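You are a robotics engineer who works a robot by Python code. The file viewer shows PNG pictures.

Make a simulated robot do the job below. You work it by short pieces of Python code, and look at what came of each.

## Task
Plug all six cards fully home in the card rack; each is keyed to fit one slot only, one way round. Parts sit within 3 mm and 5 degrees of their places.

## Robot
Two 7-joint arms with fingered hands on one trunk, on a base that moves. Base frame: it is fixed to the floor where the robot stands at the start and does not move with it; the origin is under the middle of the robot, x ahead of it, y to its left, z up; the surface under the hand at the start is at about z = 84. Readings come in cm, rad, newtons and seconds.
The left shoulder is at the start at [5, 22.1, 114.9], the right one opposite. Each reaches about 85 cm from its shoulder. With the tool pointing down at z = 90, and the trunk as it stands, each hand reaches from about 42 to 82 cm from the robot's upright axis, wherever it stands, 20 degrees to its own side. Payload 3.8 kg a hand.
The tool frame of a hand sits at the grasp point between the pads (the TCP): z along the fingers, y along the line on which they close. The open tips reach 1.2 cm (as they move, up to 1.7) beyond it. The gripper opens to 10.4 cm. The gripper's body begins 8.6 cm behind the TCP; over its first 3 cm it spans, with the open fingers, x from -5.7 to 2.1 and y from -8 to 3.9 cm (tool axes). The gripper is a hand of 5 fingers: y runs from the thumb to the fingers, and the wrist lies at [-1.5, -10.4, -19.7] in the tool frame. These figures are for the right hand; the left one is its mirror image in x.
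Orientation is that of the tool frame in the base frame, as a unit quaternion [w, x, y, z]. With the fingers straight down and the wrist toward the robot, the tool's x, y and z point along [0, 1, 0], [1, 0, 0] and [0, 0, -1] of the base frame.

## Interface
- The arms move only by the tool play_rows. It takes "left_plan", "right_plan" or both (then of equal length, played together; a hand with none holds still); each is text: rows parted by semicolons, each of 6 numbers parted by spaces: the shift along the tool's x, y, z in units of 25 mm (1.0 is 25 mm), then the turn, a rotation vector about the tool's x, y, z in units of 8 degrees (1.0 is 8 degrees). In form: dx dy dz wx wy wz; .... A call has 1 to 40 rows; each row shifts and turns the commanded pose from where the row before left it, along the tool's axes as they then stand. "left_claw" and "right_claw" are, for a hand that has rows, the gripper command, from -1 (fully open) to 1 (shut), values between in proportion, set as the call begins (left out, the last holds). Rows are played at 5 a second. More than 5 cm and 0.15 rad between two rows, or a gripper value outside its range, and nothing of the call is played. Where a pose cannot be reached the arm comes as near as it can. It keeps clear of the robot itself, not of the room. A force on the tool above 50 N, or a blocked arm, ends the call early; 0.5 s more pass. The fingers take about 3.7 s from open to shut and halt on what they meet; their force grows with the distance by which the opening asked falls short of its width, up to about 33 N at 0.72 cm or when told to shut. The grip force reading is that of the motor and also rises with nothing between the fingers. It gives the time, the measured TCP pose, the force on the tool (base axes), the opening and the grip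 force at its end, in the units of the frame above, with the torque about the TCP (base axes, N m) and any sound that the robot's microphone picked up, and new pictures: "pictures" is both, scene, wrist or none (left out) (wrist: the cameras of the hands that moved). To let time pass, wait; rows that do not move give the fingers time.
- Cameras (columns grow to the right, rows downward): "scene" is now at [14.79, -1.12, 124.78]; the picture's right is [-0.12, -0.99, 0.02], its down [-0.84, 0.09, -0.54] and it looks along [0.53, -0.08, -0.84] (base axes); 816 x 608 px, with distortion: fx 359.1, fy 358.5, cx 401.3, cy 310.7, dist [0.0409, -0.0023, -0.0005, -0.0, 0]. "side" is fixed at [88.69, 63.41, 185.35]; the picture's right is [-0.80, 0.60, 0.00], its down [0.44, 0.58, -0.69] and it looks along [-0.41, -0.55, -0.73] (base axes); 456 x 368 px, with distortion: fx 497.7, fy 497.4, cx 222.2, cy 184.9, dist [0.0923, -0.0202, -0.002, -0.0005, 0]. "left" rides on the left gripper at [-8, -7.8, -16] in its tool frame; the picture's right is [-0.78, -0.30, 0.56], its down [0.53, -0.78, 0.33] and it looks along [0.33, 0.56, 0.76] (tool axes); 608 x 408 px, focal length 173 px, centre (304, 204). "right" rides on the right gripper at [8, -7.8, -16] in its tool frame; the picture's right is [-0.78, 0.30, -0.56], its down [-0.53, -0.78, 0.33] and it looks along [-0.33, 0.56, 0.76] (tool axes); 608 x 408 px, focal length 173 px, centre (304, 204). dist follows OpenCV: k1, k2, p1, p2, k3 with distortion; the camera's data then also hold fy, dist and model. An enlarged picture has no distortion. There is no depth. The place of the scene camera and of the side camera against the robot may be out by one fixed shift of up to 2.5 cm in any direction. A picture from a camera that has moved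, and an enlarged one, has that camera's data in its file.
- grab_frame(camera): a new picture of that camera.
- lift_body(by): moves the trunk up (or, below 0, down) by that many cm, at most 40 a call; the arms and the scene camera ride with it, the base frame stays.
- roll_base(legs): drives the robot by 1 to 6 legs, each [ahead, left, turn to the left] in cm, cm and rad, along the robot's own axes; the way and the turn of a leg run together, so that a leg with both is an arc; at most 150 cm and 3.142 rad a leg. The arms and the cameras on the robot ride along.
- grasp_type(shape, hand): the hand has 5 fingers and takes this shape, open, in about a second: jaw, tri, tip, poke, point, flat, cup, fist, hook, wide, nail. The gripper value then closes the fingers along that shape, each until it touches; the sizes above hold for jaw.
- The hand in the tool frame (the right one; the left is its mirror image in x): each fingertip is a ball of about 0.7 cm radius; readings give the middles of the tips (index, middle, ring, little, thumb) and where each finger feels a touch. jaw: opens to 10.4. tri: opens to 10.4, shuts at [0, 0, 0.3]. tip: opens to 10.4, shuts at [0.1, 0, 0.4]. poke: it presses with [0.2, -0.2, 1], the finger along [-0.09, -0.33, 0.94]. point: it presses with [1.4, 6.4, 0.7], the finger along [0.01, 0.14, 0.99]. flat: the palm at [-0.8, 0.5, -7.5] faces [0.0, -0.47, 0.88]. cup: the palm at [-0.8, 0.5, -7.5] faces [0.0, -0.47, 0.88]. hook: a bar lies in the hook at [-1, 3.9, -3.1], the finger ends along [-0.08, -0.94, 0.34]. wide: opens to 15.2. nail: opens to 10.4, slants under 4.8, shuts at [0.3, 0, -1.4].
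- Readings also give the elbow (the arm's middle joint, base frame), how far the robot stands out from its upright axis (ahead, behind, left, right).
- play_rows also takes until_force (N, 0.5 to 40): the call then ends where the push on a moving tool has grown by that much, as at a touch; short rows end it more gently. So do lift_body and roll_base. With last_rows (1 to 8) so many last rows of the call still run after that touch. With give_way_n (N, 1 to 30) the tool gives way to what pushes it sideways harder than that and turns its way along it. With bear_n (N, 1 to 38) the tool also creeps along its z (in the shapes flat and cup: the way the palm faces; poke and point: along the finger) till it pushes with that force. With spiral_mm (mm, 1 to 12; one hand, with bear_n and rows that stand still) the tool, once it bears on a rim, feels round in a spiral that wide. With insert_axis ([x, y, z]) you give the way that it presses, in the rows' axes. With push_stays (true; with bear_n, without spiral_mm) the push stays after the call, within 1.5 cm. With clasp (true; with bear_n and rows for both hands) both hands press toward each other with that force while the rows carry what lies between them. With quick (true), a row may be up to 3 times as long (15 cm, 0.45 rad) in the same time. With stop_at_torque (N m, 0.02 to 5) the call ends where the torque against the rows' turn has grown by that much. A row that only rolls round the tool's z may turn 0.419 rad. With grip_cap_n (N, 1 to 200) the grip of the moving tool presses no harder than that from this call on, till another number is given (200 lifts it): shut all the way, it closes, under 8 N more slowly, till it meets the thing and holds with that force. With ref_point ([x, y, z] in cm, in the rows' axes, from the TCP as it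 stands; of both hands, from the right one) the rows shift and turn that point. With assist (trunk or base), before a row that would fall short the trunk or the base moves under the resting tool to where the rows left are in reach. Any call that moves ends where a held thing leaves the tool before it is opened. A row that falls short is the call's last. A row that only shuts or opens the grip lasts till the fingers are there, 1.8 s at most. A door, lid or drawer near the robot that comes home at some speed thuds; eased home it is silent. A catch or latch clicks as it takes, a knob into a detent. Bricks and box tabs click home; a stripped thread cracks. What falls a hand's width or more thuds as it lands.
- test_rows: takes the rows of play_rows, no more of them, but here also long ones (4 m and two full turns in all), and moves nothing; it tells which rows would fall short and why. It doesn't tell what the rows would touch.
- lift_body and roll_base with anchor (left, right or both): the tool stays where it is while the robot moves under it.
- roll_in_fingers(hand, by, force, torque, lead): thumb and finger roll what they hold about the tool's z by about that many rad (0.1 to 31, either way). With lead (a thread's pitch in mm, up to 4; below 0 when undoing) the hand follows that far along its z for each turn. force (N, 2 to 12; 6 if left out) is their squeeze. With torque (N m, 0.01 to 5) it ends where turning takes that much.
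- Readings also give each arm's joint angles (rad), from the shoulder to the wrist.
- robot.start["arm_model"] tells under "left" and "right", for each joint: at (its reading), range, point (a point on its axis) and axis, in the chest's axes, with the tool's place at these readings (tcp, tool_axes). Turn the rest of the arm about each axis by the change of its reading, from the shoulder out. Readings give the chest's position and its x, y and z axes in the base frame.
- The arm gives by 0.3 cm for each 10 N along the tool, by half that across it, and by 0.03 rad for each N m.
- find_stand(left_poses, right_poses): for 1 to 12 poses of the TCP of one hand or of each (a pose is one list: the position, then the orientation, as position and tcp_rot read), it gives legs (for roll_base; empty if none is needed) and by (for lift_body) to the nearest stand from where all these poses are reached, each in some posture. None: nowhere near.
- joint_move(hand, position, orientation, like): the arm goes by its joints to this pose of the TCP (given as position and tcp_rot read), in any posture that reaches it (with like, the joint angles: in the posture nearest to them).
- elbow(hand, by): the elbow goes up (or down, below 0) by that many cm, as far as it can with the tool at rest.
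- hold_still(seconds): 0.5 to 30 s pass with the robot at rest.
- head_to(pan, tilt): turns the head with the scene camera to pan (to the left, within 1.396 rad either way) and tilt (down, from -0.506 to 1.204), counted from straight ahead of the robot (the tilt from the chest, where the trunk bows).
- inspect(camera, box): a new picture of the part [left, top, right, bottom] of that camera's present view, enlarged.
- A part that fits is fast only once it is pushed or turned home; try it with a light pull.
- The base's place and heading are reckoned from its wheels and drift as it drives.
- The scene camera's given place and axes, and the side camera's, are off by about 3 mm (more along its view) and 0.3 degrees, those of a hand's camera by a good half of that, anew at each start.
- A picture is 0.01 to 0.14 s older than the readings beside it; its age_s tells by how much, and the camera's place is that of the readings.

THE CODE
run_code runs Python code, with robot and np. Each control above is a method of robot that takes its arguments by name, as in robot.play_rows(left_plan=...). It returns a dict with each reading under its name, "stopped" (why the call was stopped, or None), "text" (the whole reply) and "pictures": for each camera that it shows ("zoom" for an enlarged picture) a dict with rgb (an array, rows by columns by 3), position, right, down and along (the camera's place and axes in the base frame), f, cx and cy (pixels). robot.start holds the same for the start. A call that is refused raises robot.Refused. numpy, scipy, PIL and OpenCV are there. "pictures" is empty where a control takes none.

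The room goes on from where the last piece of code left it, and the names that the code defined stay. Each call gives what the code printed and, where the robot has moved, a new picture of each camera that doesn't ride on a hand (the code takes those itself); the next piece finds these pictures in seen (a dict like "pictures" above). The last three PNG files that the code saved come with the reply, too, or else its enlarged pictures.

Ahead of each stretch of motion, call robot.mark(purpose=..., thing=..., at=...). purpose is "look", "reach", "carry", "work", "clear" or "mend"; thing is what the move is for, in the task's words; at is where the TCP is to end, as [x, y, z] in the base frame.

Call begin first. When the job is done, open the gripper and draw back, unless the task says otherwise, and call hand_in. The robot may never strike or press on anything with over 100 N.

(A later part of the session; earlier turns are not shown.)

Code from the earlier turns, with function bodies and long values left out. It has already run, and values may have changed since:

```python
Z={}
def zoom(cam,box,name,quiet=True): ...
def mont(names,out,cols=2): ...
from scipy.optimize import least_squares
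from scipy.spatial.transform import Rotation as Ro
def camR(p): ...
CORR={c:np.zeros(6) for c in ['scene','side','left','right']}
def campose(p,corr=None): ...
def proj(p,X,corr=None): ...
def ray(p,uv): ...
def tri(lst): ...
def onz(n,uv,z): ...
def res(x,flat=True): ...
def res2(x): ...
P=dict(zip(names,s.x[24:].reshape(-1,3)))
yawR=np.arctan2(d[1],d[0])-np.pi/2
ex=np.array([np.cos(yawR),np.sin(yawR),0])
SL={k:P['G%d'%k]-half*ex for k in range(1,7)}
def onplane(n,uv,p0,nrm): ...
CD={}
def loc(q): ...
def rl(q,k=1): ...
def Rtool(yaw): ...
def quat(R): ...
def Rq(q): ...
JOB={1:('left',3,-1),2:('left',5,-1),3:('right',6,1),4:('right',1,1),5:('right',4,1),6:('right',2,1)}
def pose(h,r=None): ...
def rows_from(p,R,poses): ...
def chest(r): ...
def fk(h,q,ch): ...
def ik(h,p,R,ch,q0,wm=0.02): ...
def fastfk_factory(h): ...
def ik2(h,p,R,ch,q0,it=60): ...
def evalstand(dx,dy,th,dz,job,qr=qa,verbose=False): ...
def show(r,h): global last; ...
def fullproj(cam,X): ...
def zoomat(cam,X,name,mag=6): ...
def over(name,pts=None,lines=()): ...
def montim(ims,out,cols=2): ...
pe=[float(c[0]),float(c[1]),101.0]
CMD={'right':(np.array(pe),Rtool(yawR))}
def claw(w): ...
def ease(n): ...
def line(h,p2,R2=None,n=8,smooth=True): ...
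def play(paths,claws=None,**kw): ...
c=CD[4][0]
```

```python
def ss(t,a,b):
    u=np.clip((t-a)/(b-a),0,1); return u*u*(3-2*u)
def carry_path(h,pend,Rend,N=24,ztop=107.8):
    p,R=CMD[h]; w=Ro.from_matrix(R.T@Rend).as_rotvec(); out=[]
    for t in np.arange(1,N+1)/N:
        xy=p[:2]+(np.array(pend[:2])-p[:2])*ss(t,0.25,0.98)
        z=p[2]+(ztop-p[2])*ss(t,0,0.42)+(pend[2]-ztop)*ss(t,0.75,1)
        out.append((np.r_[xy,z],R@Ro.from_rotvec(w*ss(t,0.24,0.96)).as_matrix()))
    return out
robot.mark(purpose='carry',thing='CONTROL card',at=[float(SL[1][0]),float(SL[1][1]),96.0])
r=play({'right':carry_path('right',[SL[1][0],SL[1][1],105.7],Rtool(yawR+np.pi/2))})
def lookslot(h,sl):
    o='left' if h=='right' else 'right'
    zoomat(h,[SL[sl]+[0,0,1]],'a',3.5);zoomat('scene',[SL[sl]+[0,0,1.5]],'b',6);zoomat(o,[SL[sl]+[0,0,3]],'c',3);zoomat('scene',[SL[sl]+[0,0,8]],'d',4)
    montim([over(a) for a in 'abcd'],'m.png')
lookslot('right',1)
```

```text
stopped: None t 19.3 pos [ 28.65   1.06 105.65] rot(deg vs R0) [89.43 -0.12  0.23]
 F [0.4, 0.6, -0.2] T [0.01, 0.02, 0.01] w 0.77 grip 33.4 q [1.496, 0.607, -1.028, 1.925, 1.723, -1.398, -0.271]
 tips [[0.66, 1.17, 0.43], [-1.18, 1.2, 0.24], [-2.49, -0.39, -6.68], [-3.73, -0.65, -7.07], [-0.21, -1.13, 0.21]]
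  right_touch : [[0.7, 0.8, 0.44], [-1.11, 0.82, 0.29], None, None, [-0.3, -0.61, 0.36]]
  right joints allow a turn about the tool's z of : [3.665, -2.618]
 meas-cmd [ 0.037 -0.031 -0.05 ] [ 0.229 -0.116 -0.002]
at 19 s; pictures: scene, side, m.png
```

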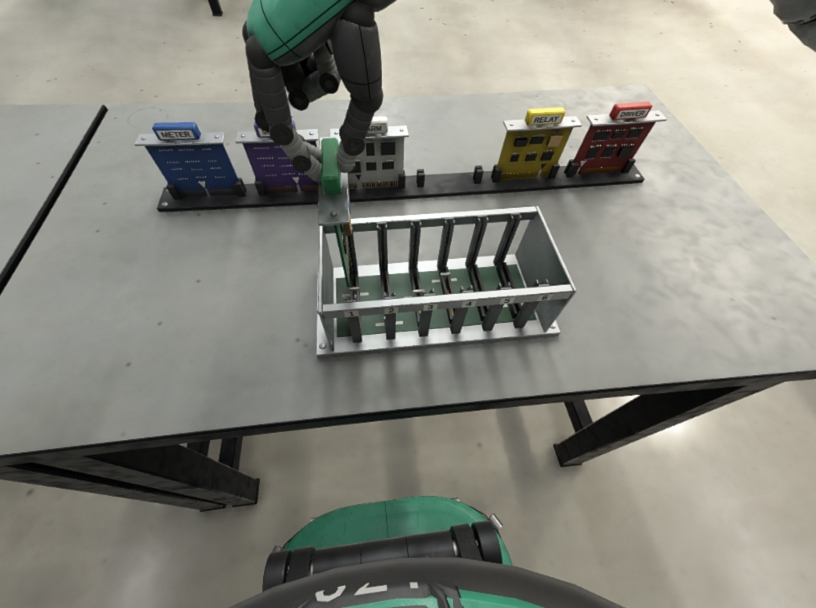

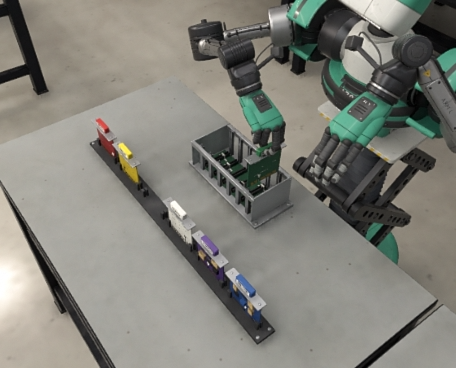

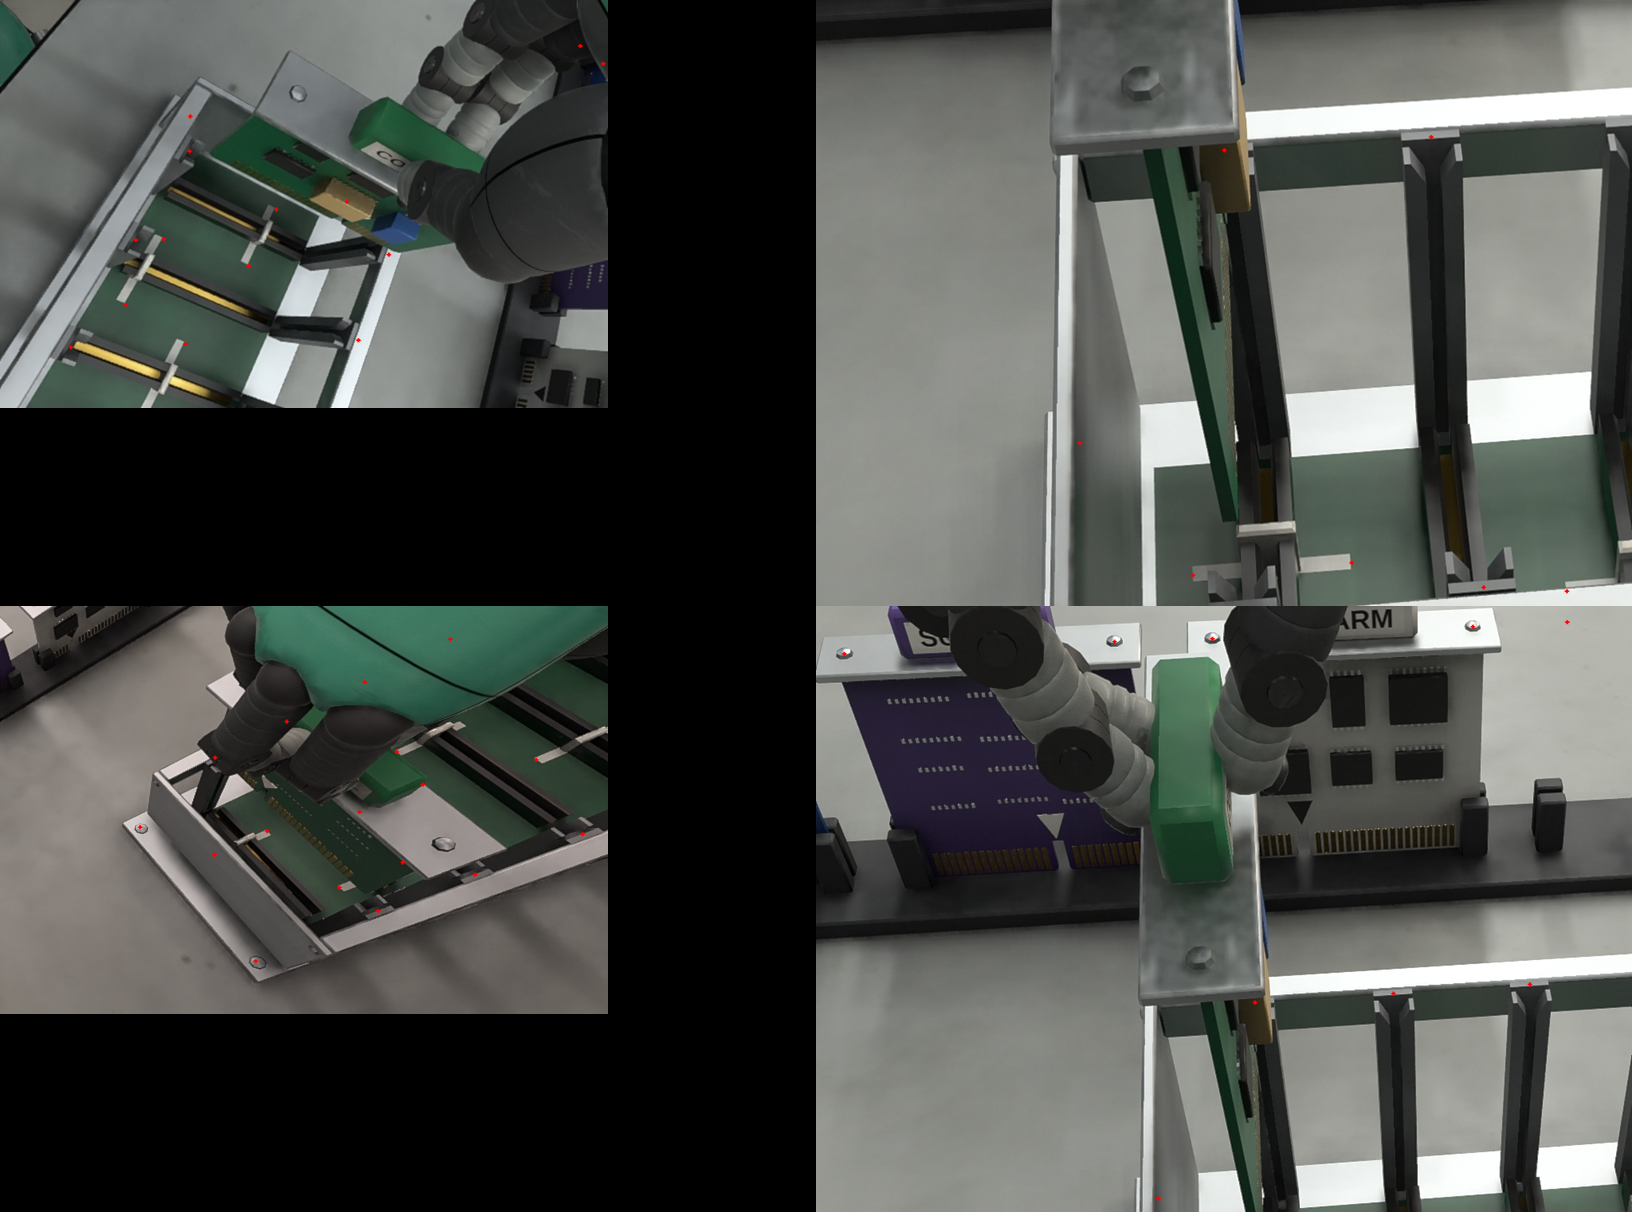

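```python
sl=1
zoomat('right',[SL[sl]-4*ex+[0,-0.8,1]],'r4_a',6);zoomat('right',[SL[sl]+4*ex+[0,-1.5,1]],'r4_b',6);zoomat('left',[SL[sl]+[-1,0,3]],'l4_a',5);zoomat('side',[SL[sl]+[0,0,4]],'d4_a',6)
Z['s4_a']=Z['b'];Z['s4_b']=Z['d']
zoomat('right',[SL[3]-3*ex],'r4_c',4);zoomat('right',[SL[4]+4*ex],'r4_d',4)
montim([Z[a]['rgb'] for a in ['r4_a','r4_b','l4_a','d4_a','r4_c','r4_d']],'m.png')
for n in ['r4_a','r4_b','r4_c','r4_d']:
    print(n,{k:tuple(proj(Z[n],X).round(0)) for k,X in P.items() if (0<proj(Z[n],X)).all() and (proj(Z[n],X)<[608,408]).all() and k[0] in 'GNM'}.__repr__().replace('np.float64',''))
```

```text
r4_a {'G1': ((603.0), (336.0)), 'M1l': ((409.0), (258.0)), 'M1r': ((362.0), (356.0)), 'M2l': ((215.0), (310.0)), 'N1': ((260.0), (158.0)), 'N2': ((168.0), (311.0))}
r4_b {'G1': ((345.0), (174.0)), 'G2': ((293.0), (321.0)), 'M1l': ((151.0), (96.0)), 'M1r': ((104.0), (194.0))}
r4_c {'G1': ((597.0), (72.0)), 'G2': ((562.0), (170.0)), 'G3': ((521.0), (286.0)), 'M1l': ((468.0), (20.0)), 'M1r': ((437.0), (85.0)), 'M2l': ((339.0), (55.0)), 'M2r': ((295.0), (130.0)), 'M3l': ((364.0), (175.0)), 'M3r': ((320.0), (261.0)), 'M4l': ((366.0), (294.0)), 'M5l': ((222.0), (386.0)), 'N2': ((307.0), (55.0)), 'N3': ((233.0), (178.0)), 'N4': ((141.0), (330.0))}
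r4_d {'G3': ((389.0), (78.0)), 'G4': ((340.0), (216.0)), 'G5': ((281.0), (384.0)), 'M3r': ((188.0), (53.0)), 'M4l': ((234.0), (86.0)), 'M5l': ((90.0), (178.0)), 'M5r': ((26.0), (300.0)), 'N4': ((9.0), (122.0))}
at 19 s; pictures: m.png
```

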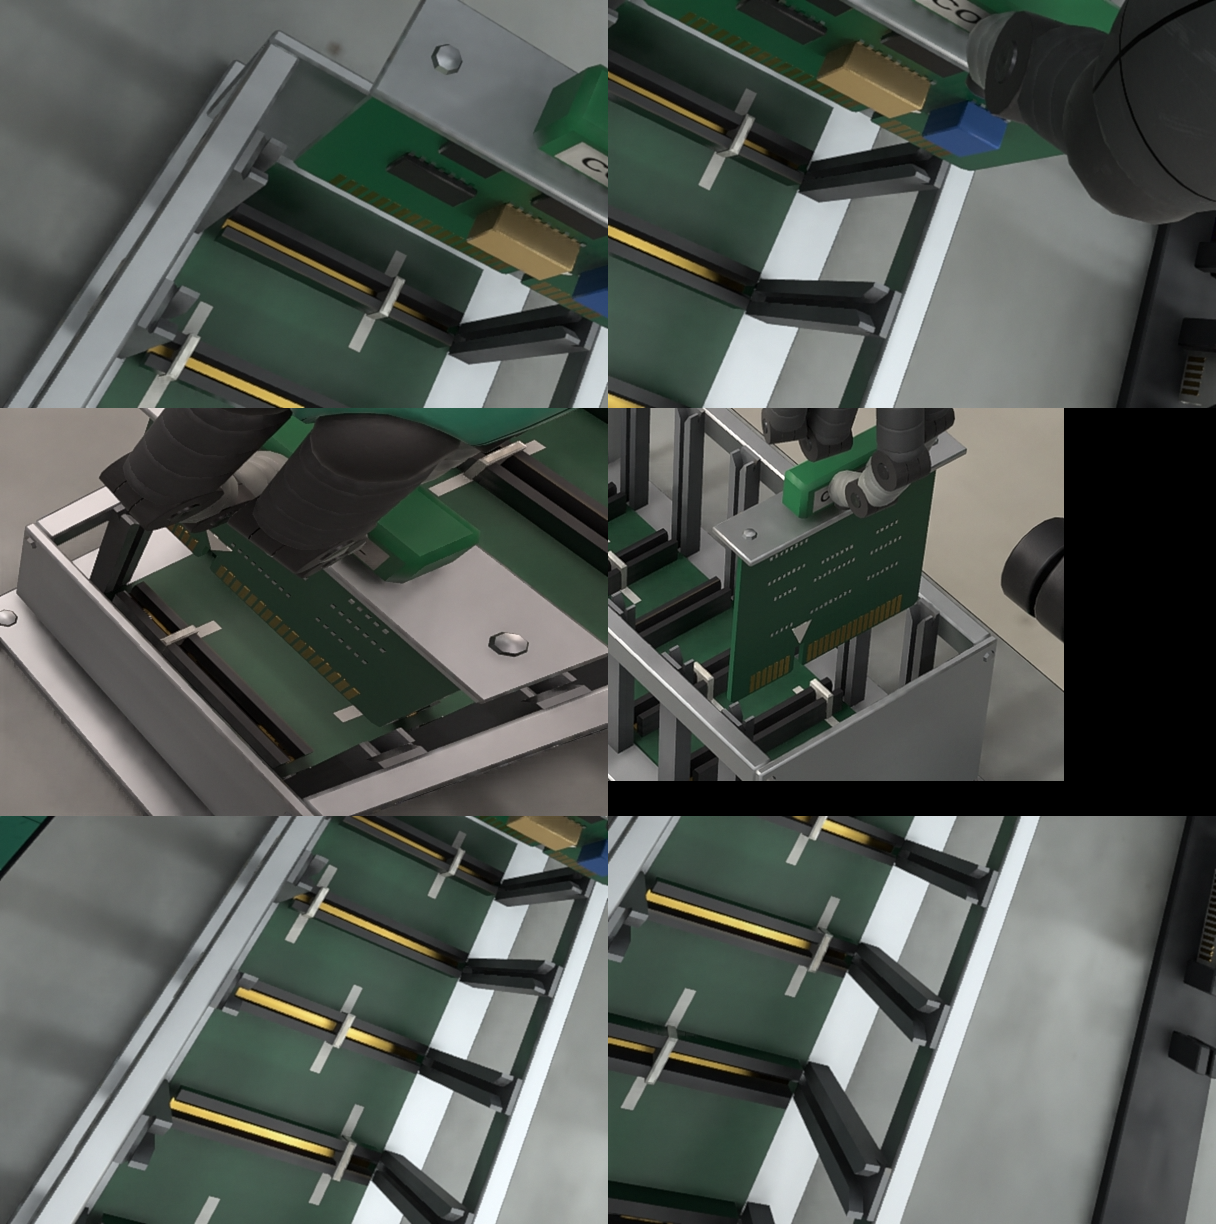

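```python
def campose(p,corr=None):
    c=p.get('corr',CORR[p['cam']]) if corr is None else corr
    R=camR(p)
    return np.array(p['position'])+R@c[:3], R@Ro.from_rotvec(c[3:]).as_matrix()
def pnp(obs,also=(),sp=0.15,sr=0.25):
    cam=Z[list(obs)[0]]['cam']
    def f(c):
        r=[]
        for n,o in obs.items():
            for k,uv in o.items(): r+=list((proj(Z[n],P[k],c)-np.array(uv)-0.5)/0.9)
        d=c-CORR[cam]
        return np.r_[r,d[:3]/sp,d[3:]/np.radians(sr)]
    s=least_squares(f,CORR[cam]); 
    for n in list(obs)+list(also): Z[n]['corr']=s.x
    print('pnp',cam,'rms',np.sqrt((s.fun**2).mean()).round(2),'max',np.abs(s.fun).max().round(2),s.x[:3],np.degrees(s.x[3:]),'base shift',camR(Z[list(obs)[0]])@(s.x-CORR[cam])[:3])
O4={'r4_a':{'M1l':(400,254),'M1r':(353.5,349),'M2l':(207,305),'N1':(249,149),'N2':(158,302)},
'r4_b':{'G2':(283,313),'M1l':(142,92),'M1r':(95.5,187)},
'r4_c':{'M3l':(358,171),'M3r':(314.5,255),'M4l':(359.5,291),'M5l':(215,383),'G2':(555,165),'G3':(513,280),'N3':(225,172),'N4':(133,325)},
'r4_d':{'G3':(382,72),'G4':(333,209),'G5':(274,376),'M5l':(83,175),'M5r':(19,293)}}
pnp(O4)
# card frame: x along rack ex (far +), y along ey, z up, origin between the screws
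CP={'sn':(-4.6,0,0),'sf':(4.6,0,0),
    'nu0':(-5,0,-9.12),'nuR':(-5,-.12,-9.12),'nuL':(-5,.12,-9.12),'nlR':(-4.7,-.12,-9.42),'nlL':(-4.7,.12,-9.42),
    'fuR':(5,-.12,-9.12),'fuL':(5,.12,-9.12),'flR':(4.7,-.12,-9.42),'flL':(4.7,.12,-9.42),
    'pnL':(-5.5,1.1,-.1),'pnR':(-5.5,-1.1,-.1),'pfL':(5.5,1.1,-.1),'pfR':(5.5,-1.1,-.1)}
RR=Ro.from_euler('z',yawR).as_matrix()
def fitcard(obs,h,sl):
    p0=pose(h)[0]-[0,0,1.45]
    def T(x): return p0+x[:3],RR@Ro.from_rotvec(x[3:]).as_matrix()
    def f(x):
        t,R=T(x); r=[]
        for n,o in obs.items():
            for k,uv in o.items(): r+=list((proj(Z[n],t+R@np.array(CP[k]))-np.array(uv)-0.5)/(1 if k[0]=='s' else 2))
        return np.r_[r,x[:3]/1,x[3:]/0.1]
    s=least_squares(f,np.zeros(6)); t,R=T(s.x)
    i=0
    for n,o in obs.items():
        for k in o: print(n,k,s.fun[i:i+2].round(1),end=' | '); i+=2
    print('\ncard top',rl(t,sl),'rot',np.degrees(s.x[3:]))
    print('bottom near',rl(t+R@[-5,0,-9.42],sl),'far',rl(t+R@[5,0,-9.42],sl))
    return t,R
def wire(t,R):
    L=[]
    for y in (-.12,.12):
        q=[(-5,y,-.4),(-5,y,-9.12),(-4.7,y,-9.42),(4.7,y,-9.42),(5,y,-9.12),(5,y,-.4)]
        L+=[(t+R@a,t+R@b) for a,b in zip(q,q[1:])]
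    q=[CP[k] for k in('pnL','pnR','pfR','pfL','pnL')]
    return L+[(t+R@a,t+R@b) for a,b in zip(q,q[1:])]
ct,cR=fitcard({'r4_a':{'sn':(447,59),'nlR':(295,163)},'r4_b':{'flR':(344,163),'fuR':(364,169)},'l4_a':{'sn':(508,235),'nlL':(371,311),'nuL':(388,318),'pnL':(482,290)},'s4_a':{'sn':(324,83),'nu0':(413,520)},'d4_a':{'sf':(142,126),'nuL':(309,194)}},'right',1)
montim([over(a,None,wire(ct,cR)) for a in ['r4_a','r4_b','l4_a','d4_a','s4_a','s4_b']],'m.png')
```

```text
pnp right rms 0.99 max 2.33 [0.167 0.221 0.091] [0.145 0.056 0.117] base shift [ 0.214 -0.141  0.081]
r4_a sn [ 2.8 -4. ] | r4_a nlR [1.6 2.5] | r4_b flR [0.7 1.2] | r4_b fuR [-2.3 -0.1] | l4_a sn [-0.3 -1.8] | l4_a nlL [-1.2  0.3] | l4_a nuL [-3.5  0.2] | l4_a pnL [2.1 0.4] | s4_a sn [2.5 0.9] | s4_a nu0 [1.3 2.3] | d4_a sf [0.9 0.3] | d4_a nuL [ 1.3 -2.2] | 
card top [  0.453   0.222 104.191] rot [-1.156 -0.192 -0.201]
bottom near [-4.515  0.05  94.756] far [ 5.484  0.015 94.79 ]
at 19 s; pictures: m.png
```

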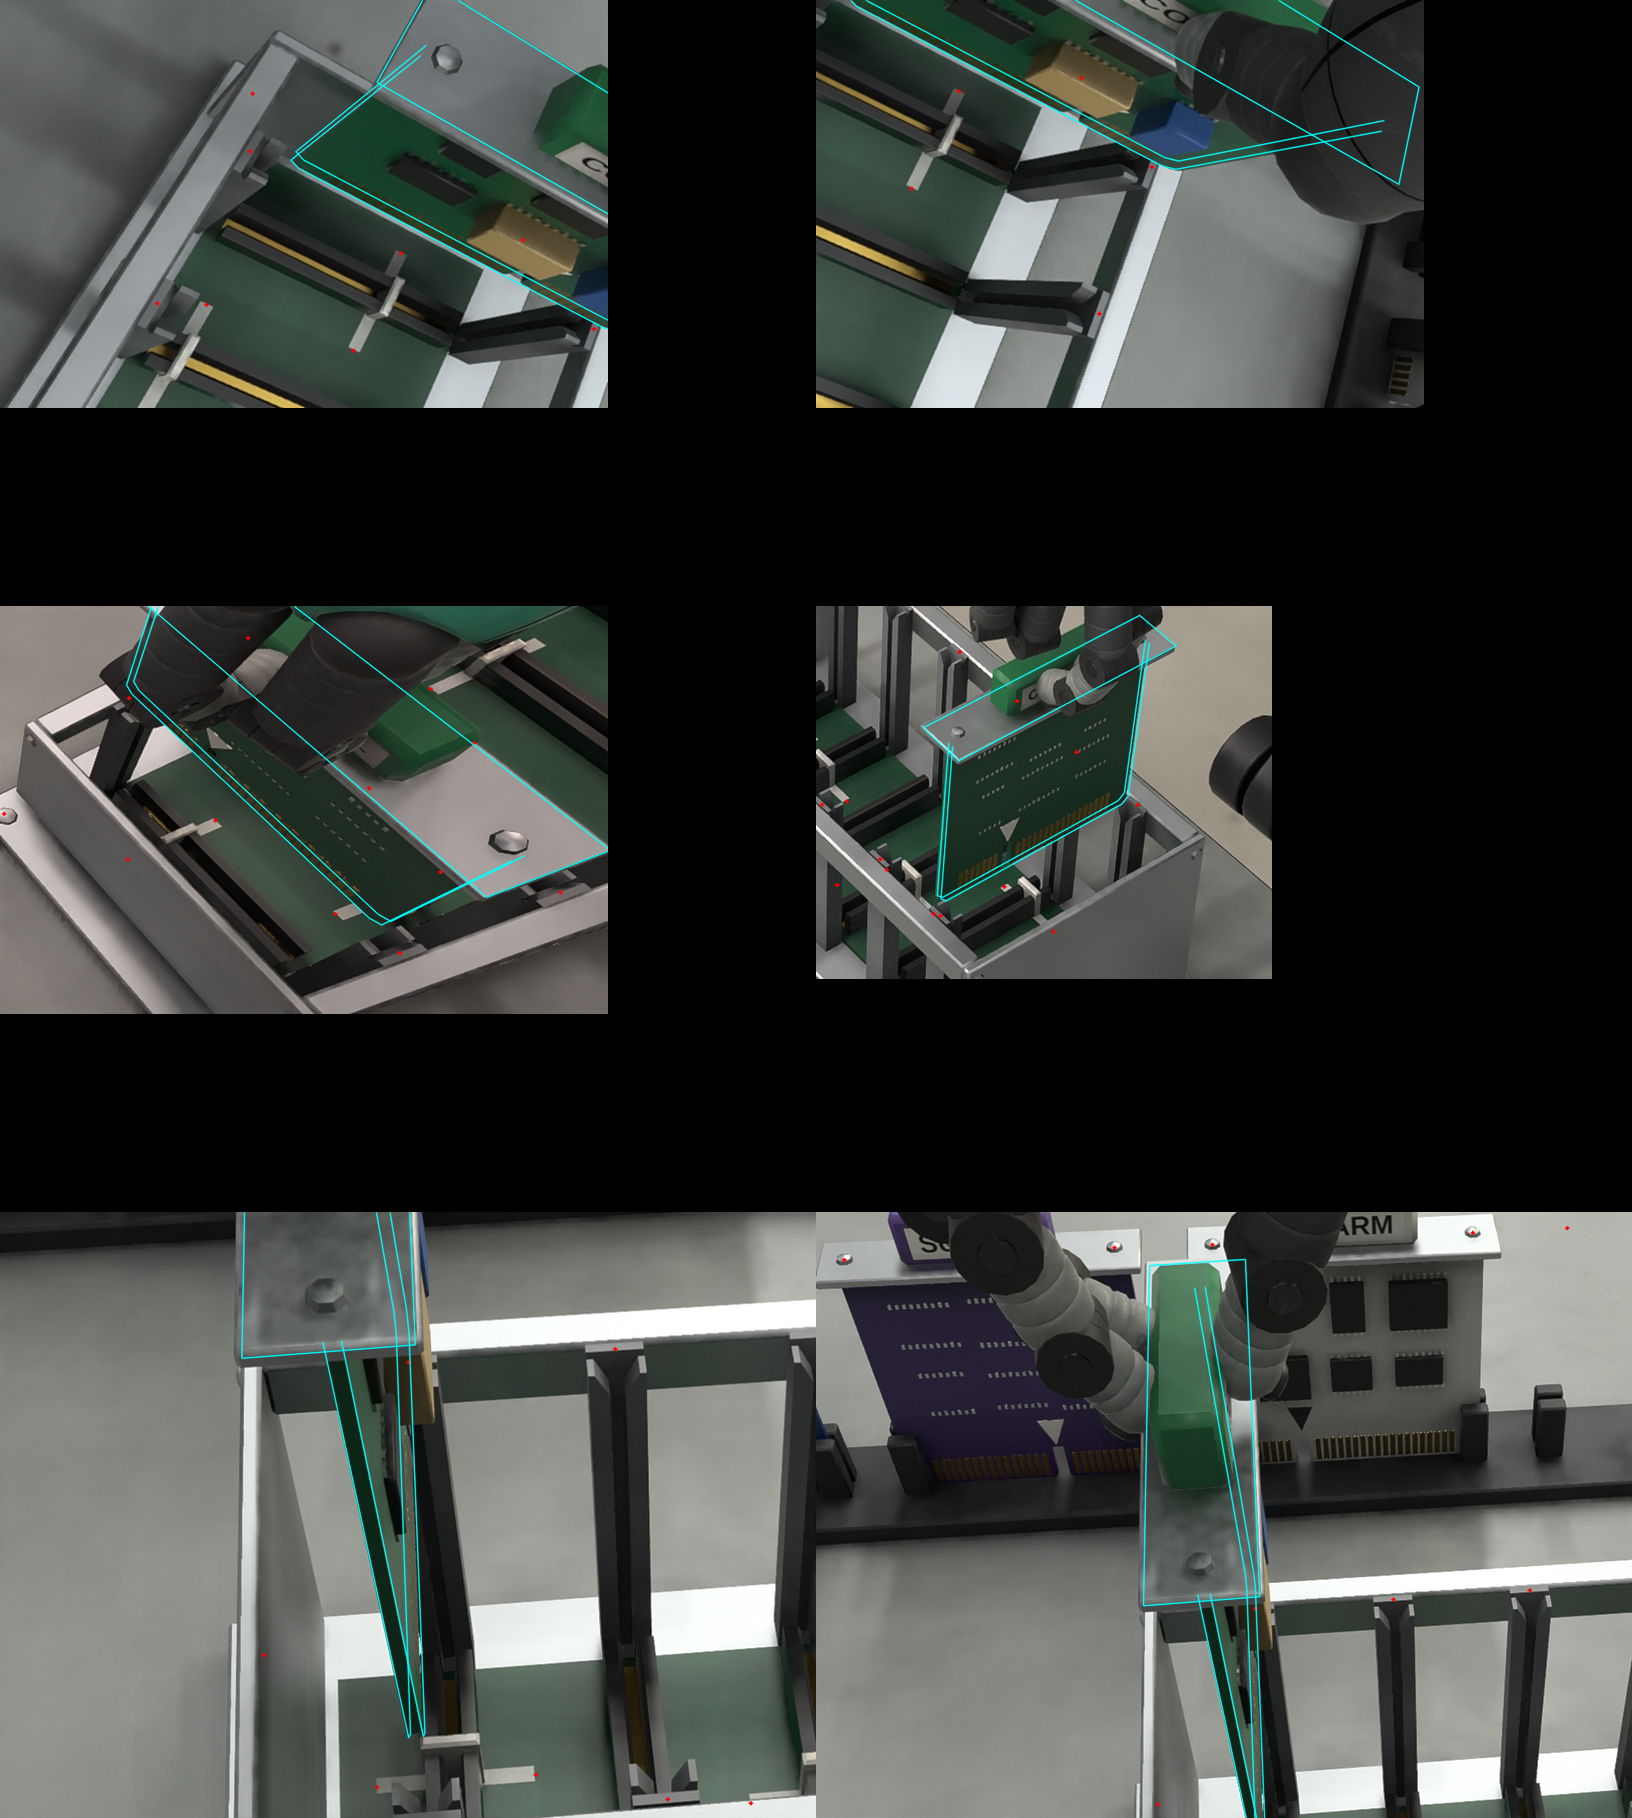

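```python
def aligned(h,sl,t,R):
    p,Rc=CMD[h]; dR=RR@R.T; t2=np.array([SL[sl][0],SL[sl][1],t[2]])
    return t2+dR@(p-t), dR@Rc
pa,Ra=aligned('right',1,ct,cR); print(pa)
path=line('right',pa-[0,0,0.4],Ra,n=3)+[(pa-[0,0,d],Ra) for d in (0.7,1.1,1.5,2.0,2.5,3.0,3.5)]
r=play({'right':path},until_force=6)
lookslot('right',1)
```

```text
[ 28.164   0.842 105.697]
stopped: None t 21.8 pos [ 28.22   0.88 102.09] rot(deg vs R0) [89.65  0.23  1.26]
 F [-0.9, -0.5, -1.0] T [0.04, 0.01, -0.06] w 0.76 grip 33.7 q [1.41, 0.653, -1.044, 1.976, 1.684, -1.339, -0.304]
 tips [[0.57, 1.07, 0.39], [-0.84, 1.19, 0.29], [-2.49, -0.39, -6.68], [-3.73, -0.65, -7.07], [-0.32, -1.09, 0.17]]
  right_touch : [[0.5, 0.82, 0.39], [-0.87, 0.82, 0.31], None, None, [-0.27, -0.56, 0.32]]
  right joints allow a turn about the tool's z of : [3.665, -2.618]
 meas-cmd [ 0.056  0.038 -0.107] [0.104 0.042 0.026]
at 22 s; pictures: scene, side, m.png
```

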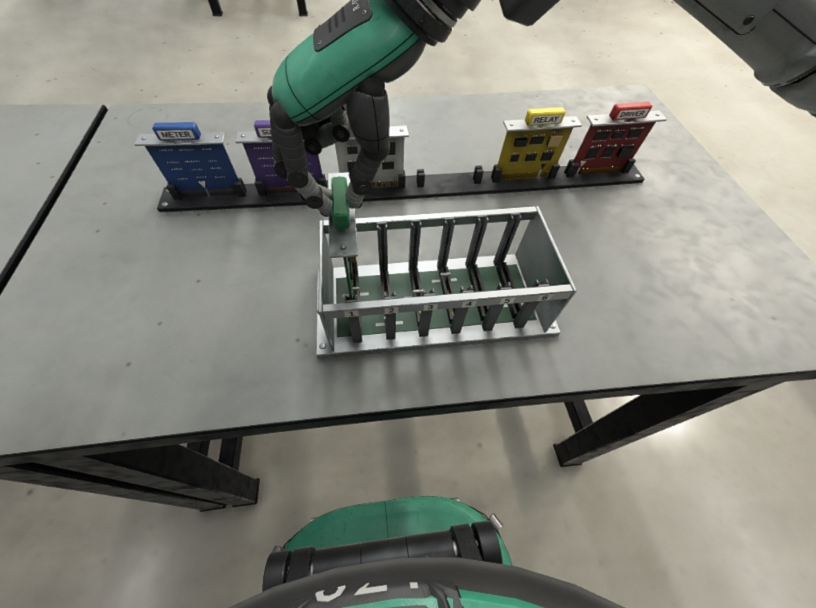

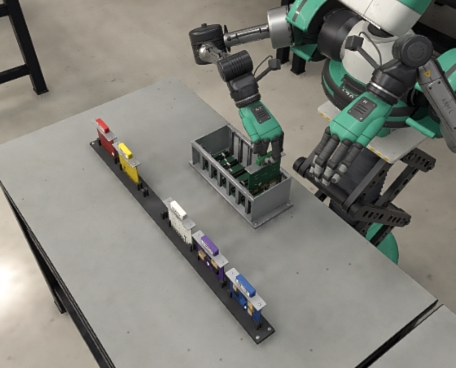

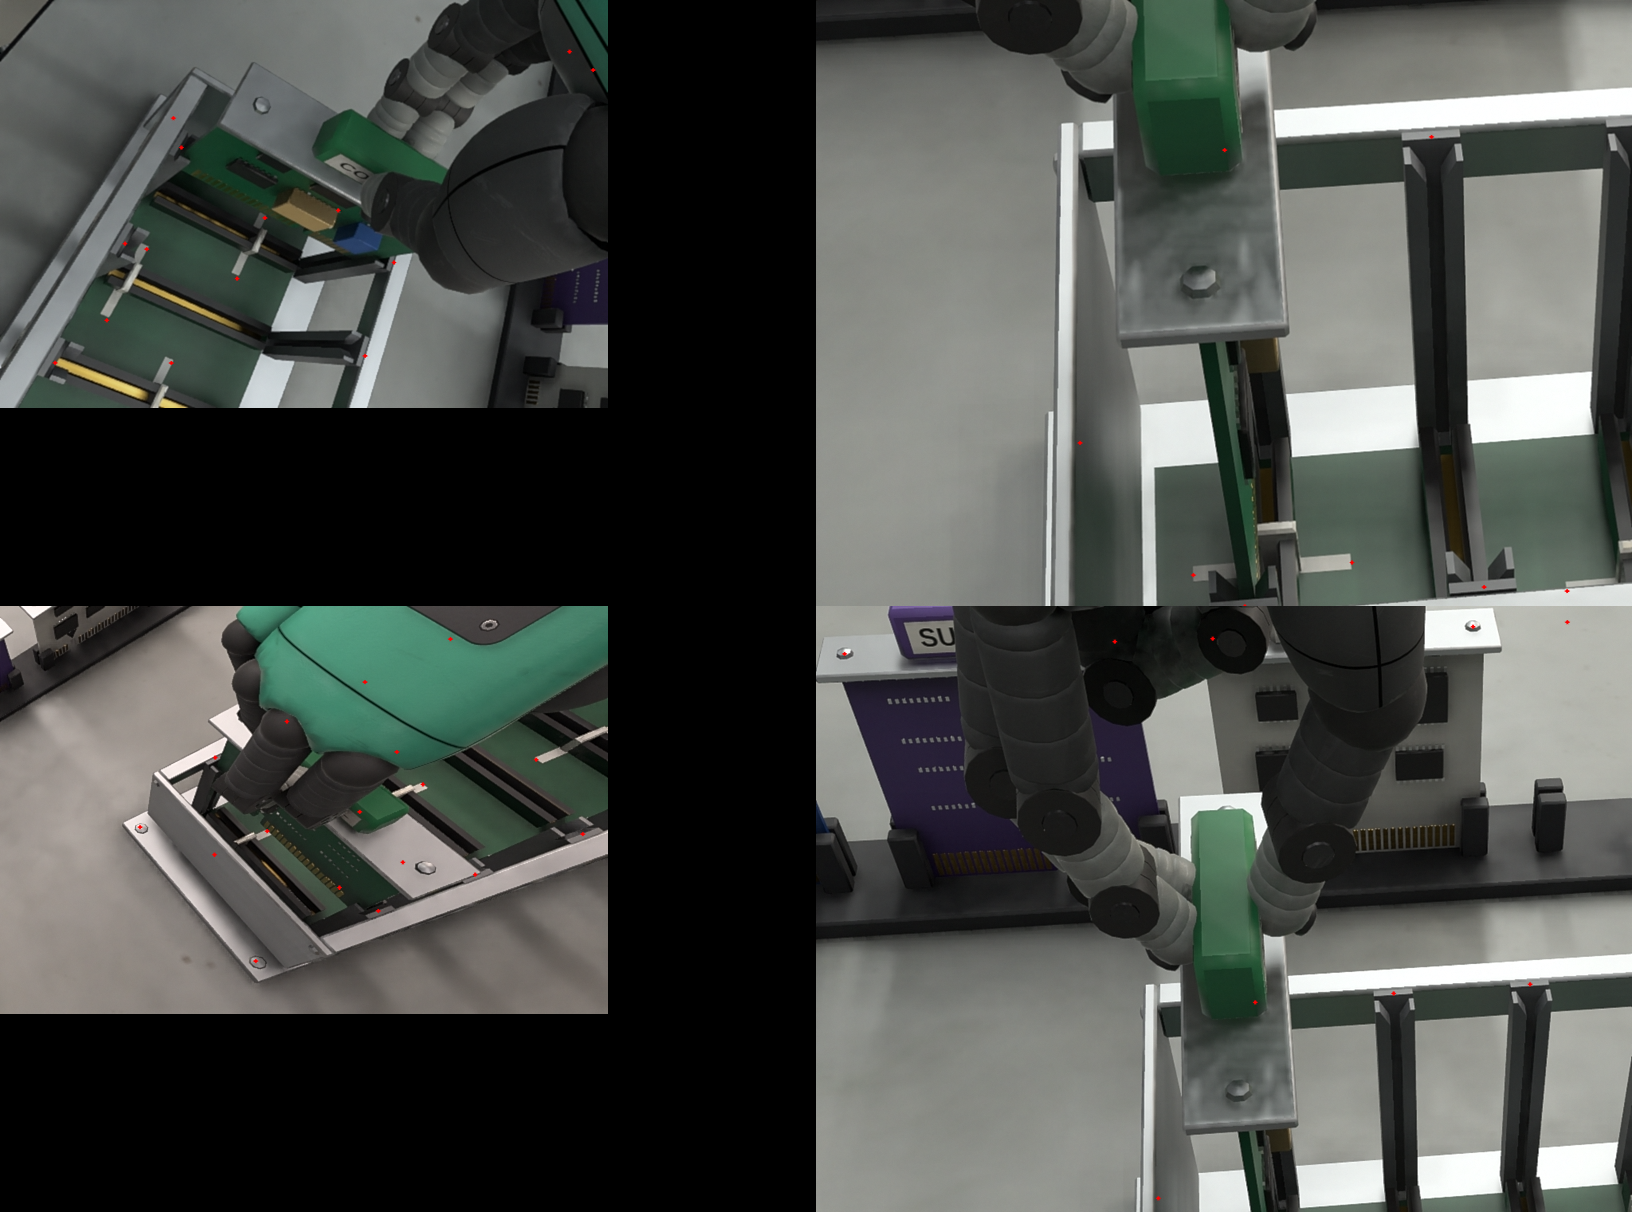

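```python
p,R=CMD['right']
zs=list(np.arange(p[2]-0.5,97.6,-0.5))+list(np.arange(97.4,95.7,-0.25))
r=play({'right':[(np.array([p[0],p[1]-0.04,z]),R) for z in zs]},until_force=6)
def lookseat(h,sl):
    o='left' if h=='right' else 'right'
    zoomat(h,[SL[sl]+[0,0,0]],'a',3.5);zoomat('scene',[SL[sl]+[0,0,0.5]],'b',5);zoomat('side',[SL[sl]+[0,0,-3]],'c',6);zoomat('scene',[SL[sl]+[-5,0,-3]],'d',6)
    montim([over(a) for a in 'abcd'],'m.png')
lookseat('right',1)
```

```text
stopped: stopped in row 9 (right hand): the force on the tool changed by as much as was asked; the commanded pose now lies on the row's line, as far along as the tool got t 24.0 pos [28.25  0.79 98.75] rot(deg vs R0) [89.77  0.46  1.15]
 F [0.3, 0.7, -6.9] T [0.0, 0.0, -0.06] w 0.76 grip 32.9 q [1.344, 0.67, -1.072, 1.995, 1.63, -1.293, -0.332]
 tips [[0.57, 1.07, 0.39], [-0.84, 1.19, 0.29], [-2.49, -0.39, -6.68], [-3.73, -0.65, -7.07], [-0.15, -1.07, 0.24]]
  right_touch : [[0.67, 0.83, 0.44], [-0.87, 0.81, 0.28], None, None, [-0.27, -0.58, 0.32]]
  right joints allow a turn about the tool's z of : [3.665, -2.793]
  stopped in row 9 (right hand) : the force on the tool changed by as much as was asked; the commanded pose now lies on the row's line, as far along as the tool got
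 meas-cmd [ 0.086 -0.012  2.85 ] [-0.01   0.271  0.143]
at 24 s; pictures: scene, side, m.png
```

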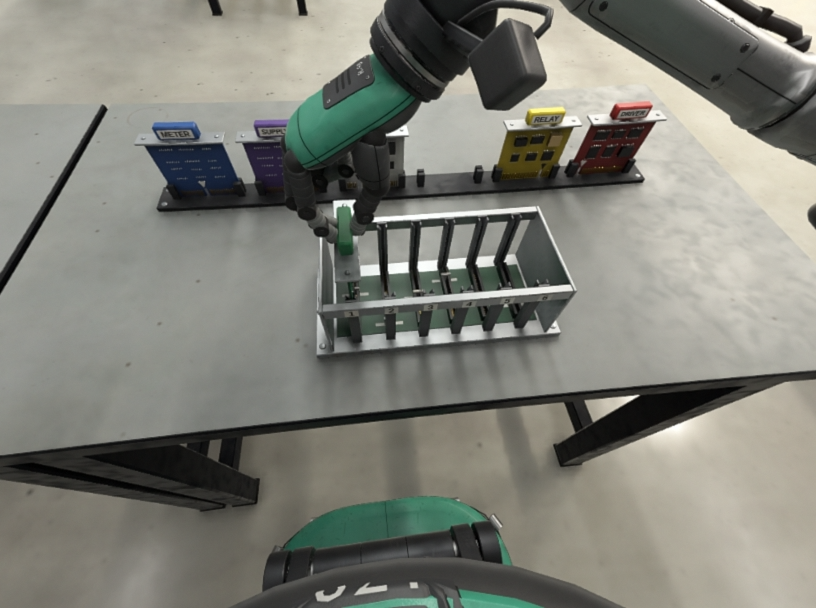

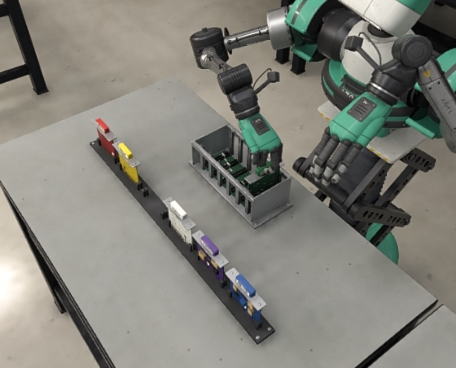

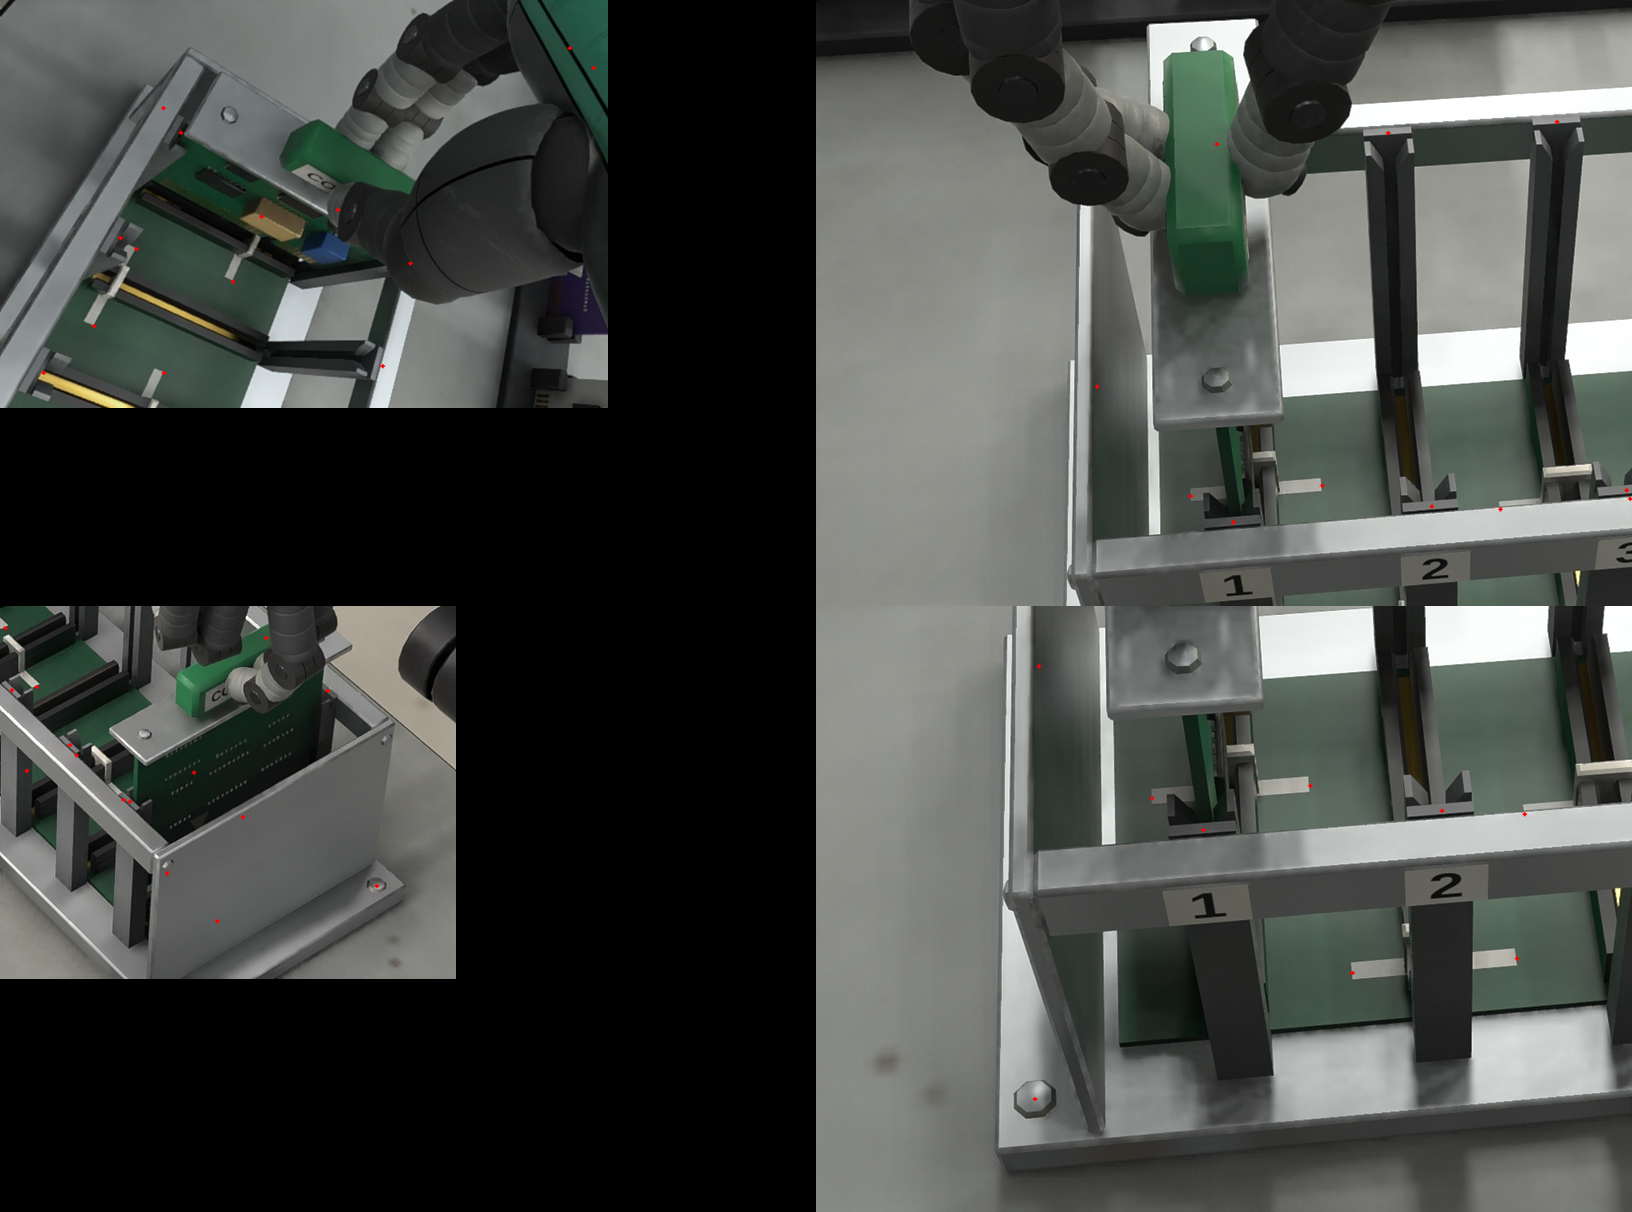

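```python
CMD['right']=(np.array([p[0],p[1]-0.04,pose('right')[0][2]]),R)
r=robot.hold_still(seconds=0.5); show(r,'right')
```

```text
stopped: None t 24.5 pos [28.23  0.77 98.79] rot(deg vs R0) [89.77  0.34  1.26]
 F [-0.1, 1.1, -6.9] T [0.04, 0.0, -0.02] w 0.76 grip 32.9 q [1.344, 0.672, -1.072, 1.997, 1.632, -1.292, -0.332]
 tips [[0.49, 1.13, 0.4], [-0.84, 1.19, 0.29], [-2.49, -0.39, -6.68], [-3.73, -0.65, -7.07], [-0.15, -1.07, 0.24]]
  left_mean force : [-0.04, 0.16, -0.05]
  right_mean force : [-0.1, 0.13, -6.64]
  right_touch : [[0.54, 0.8, 0.42], [-0.92, 0.76, 0.32], None, None, [-0.24, -0.59, 0.27]]
at 25 s; pictures: scene, side
```

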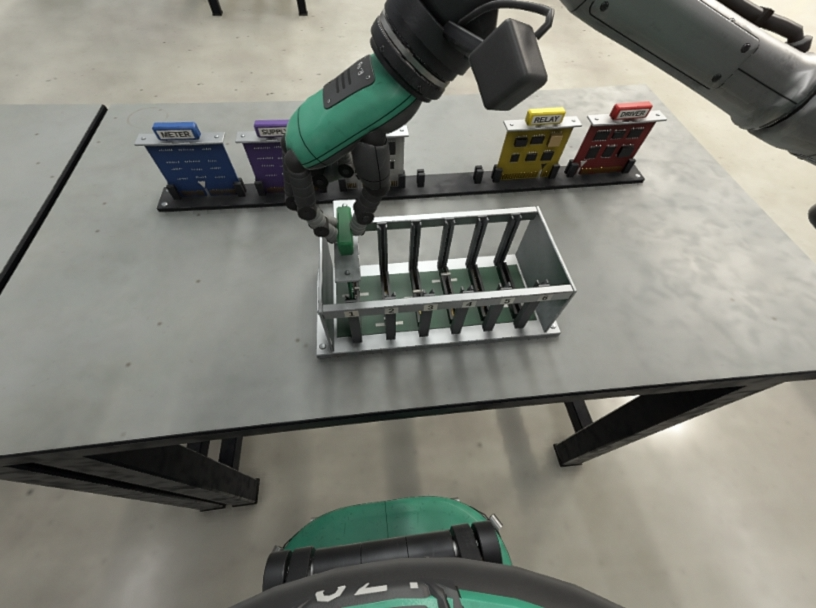

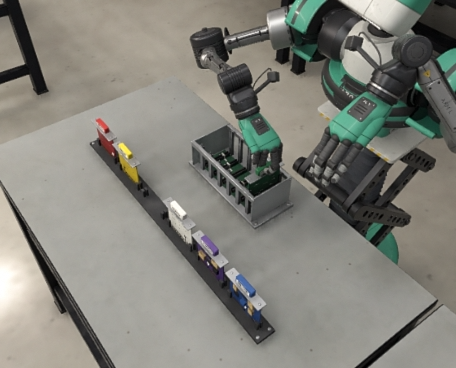

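```python
print(rl(tri([('b',(387,44)),('c',(145,128))])), rl(onplane('b',(400.5,379.5),SL[1]-4.6*ex,ex)))
zoomat('right',[SL[1]+[1.5,0,-6.5]],'a',8);zoomat('right',[SL[1]+[-4,0,-5]],'a2',8);zoomat('left',[SL[1]+[0,0,-6]],'a3',8);zoomat('scene',[SL[1]+[1.5,0,-7]],'a4',10)
montim([Z[a]['rgb'] for a in ['a','a2','a3','a4']],'m.png')
```

```text
[ 4.698 -0.062 97.402] [-4.6   -0.073 97.516]
at 25 s; pictures: m.png
```

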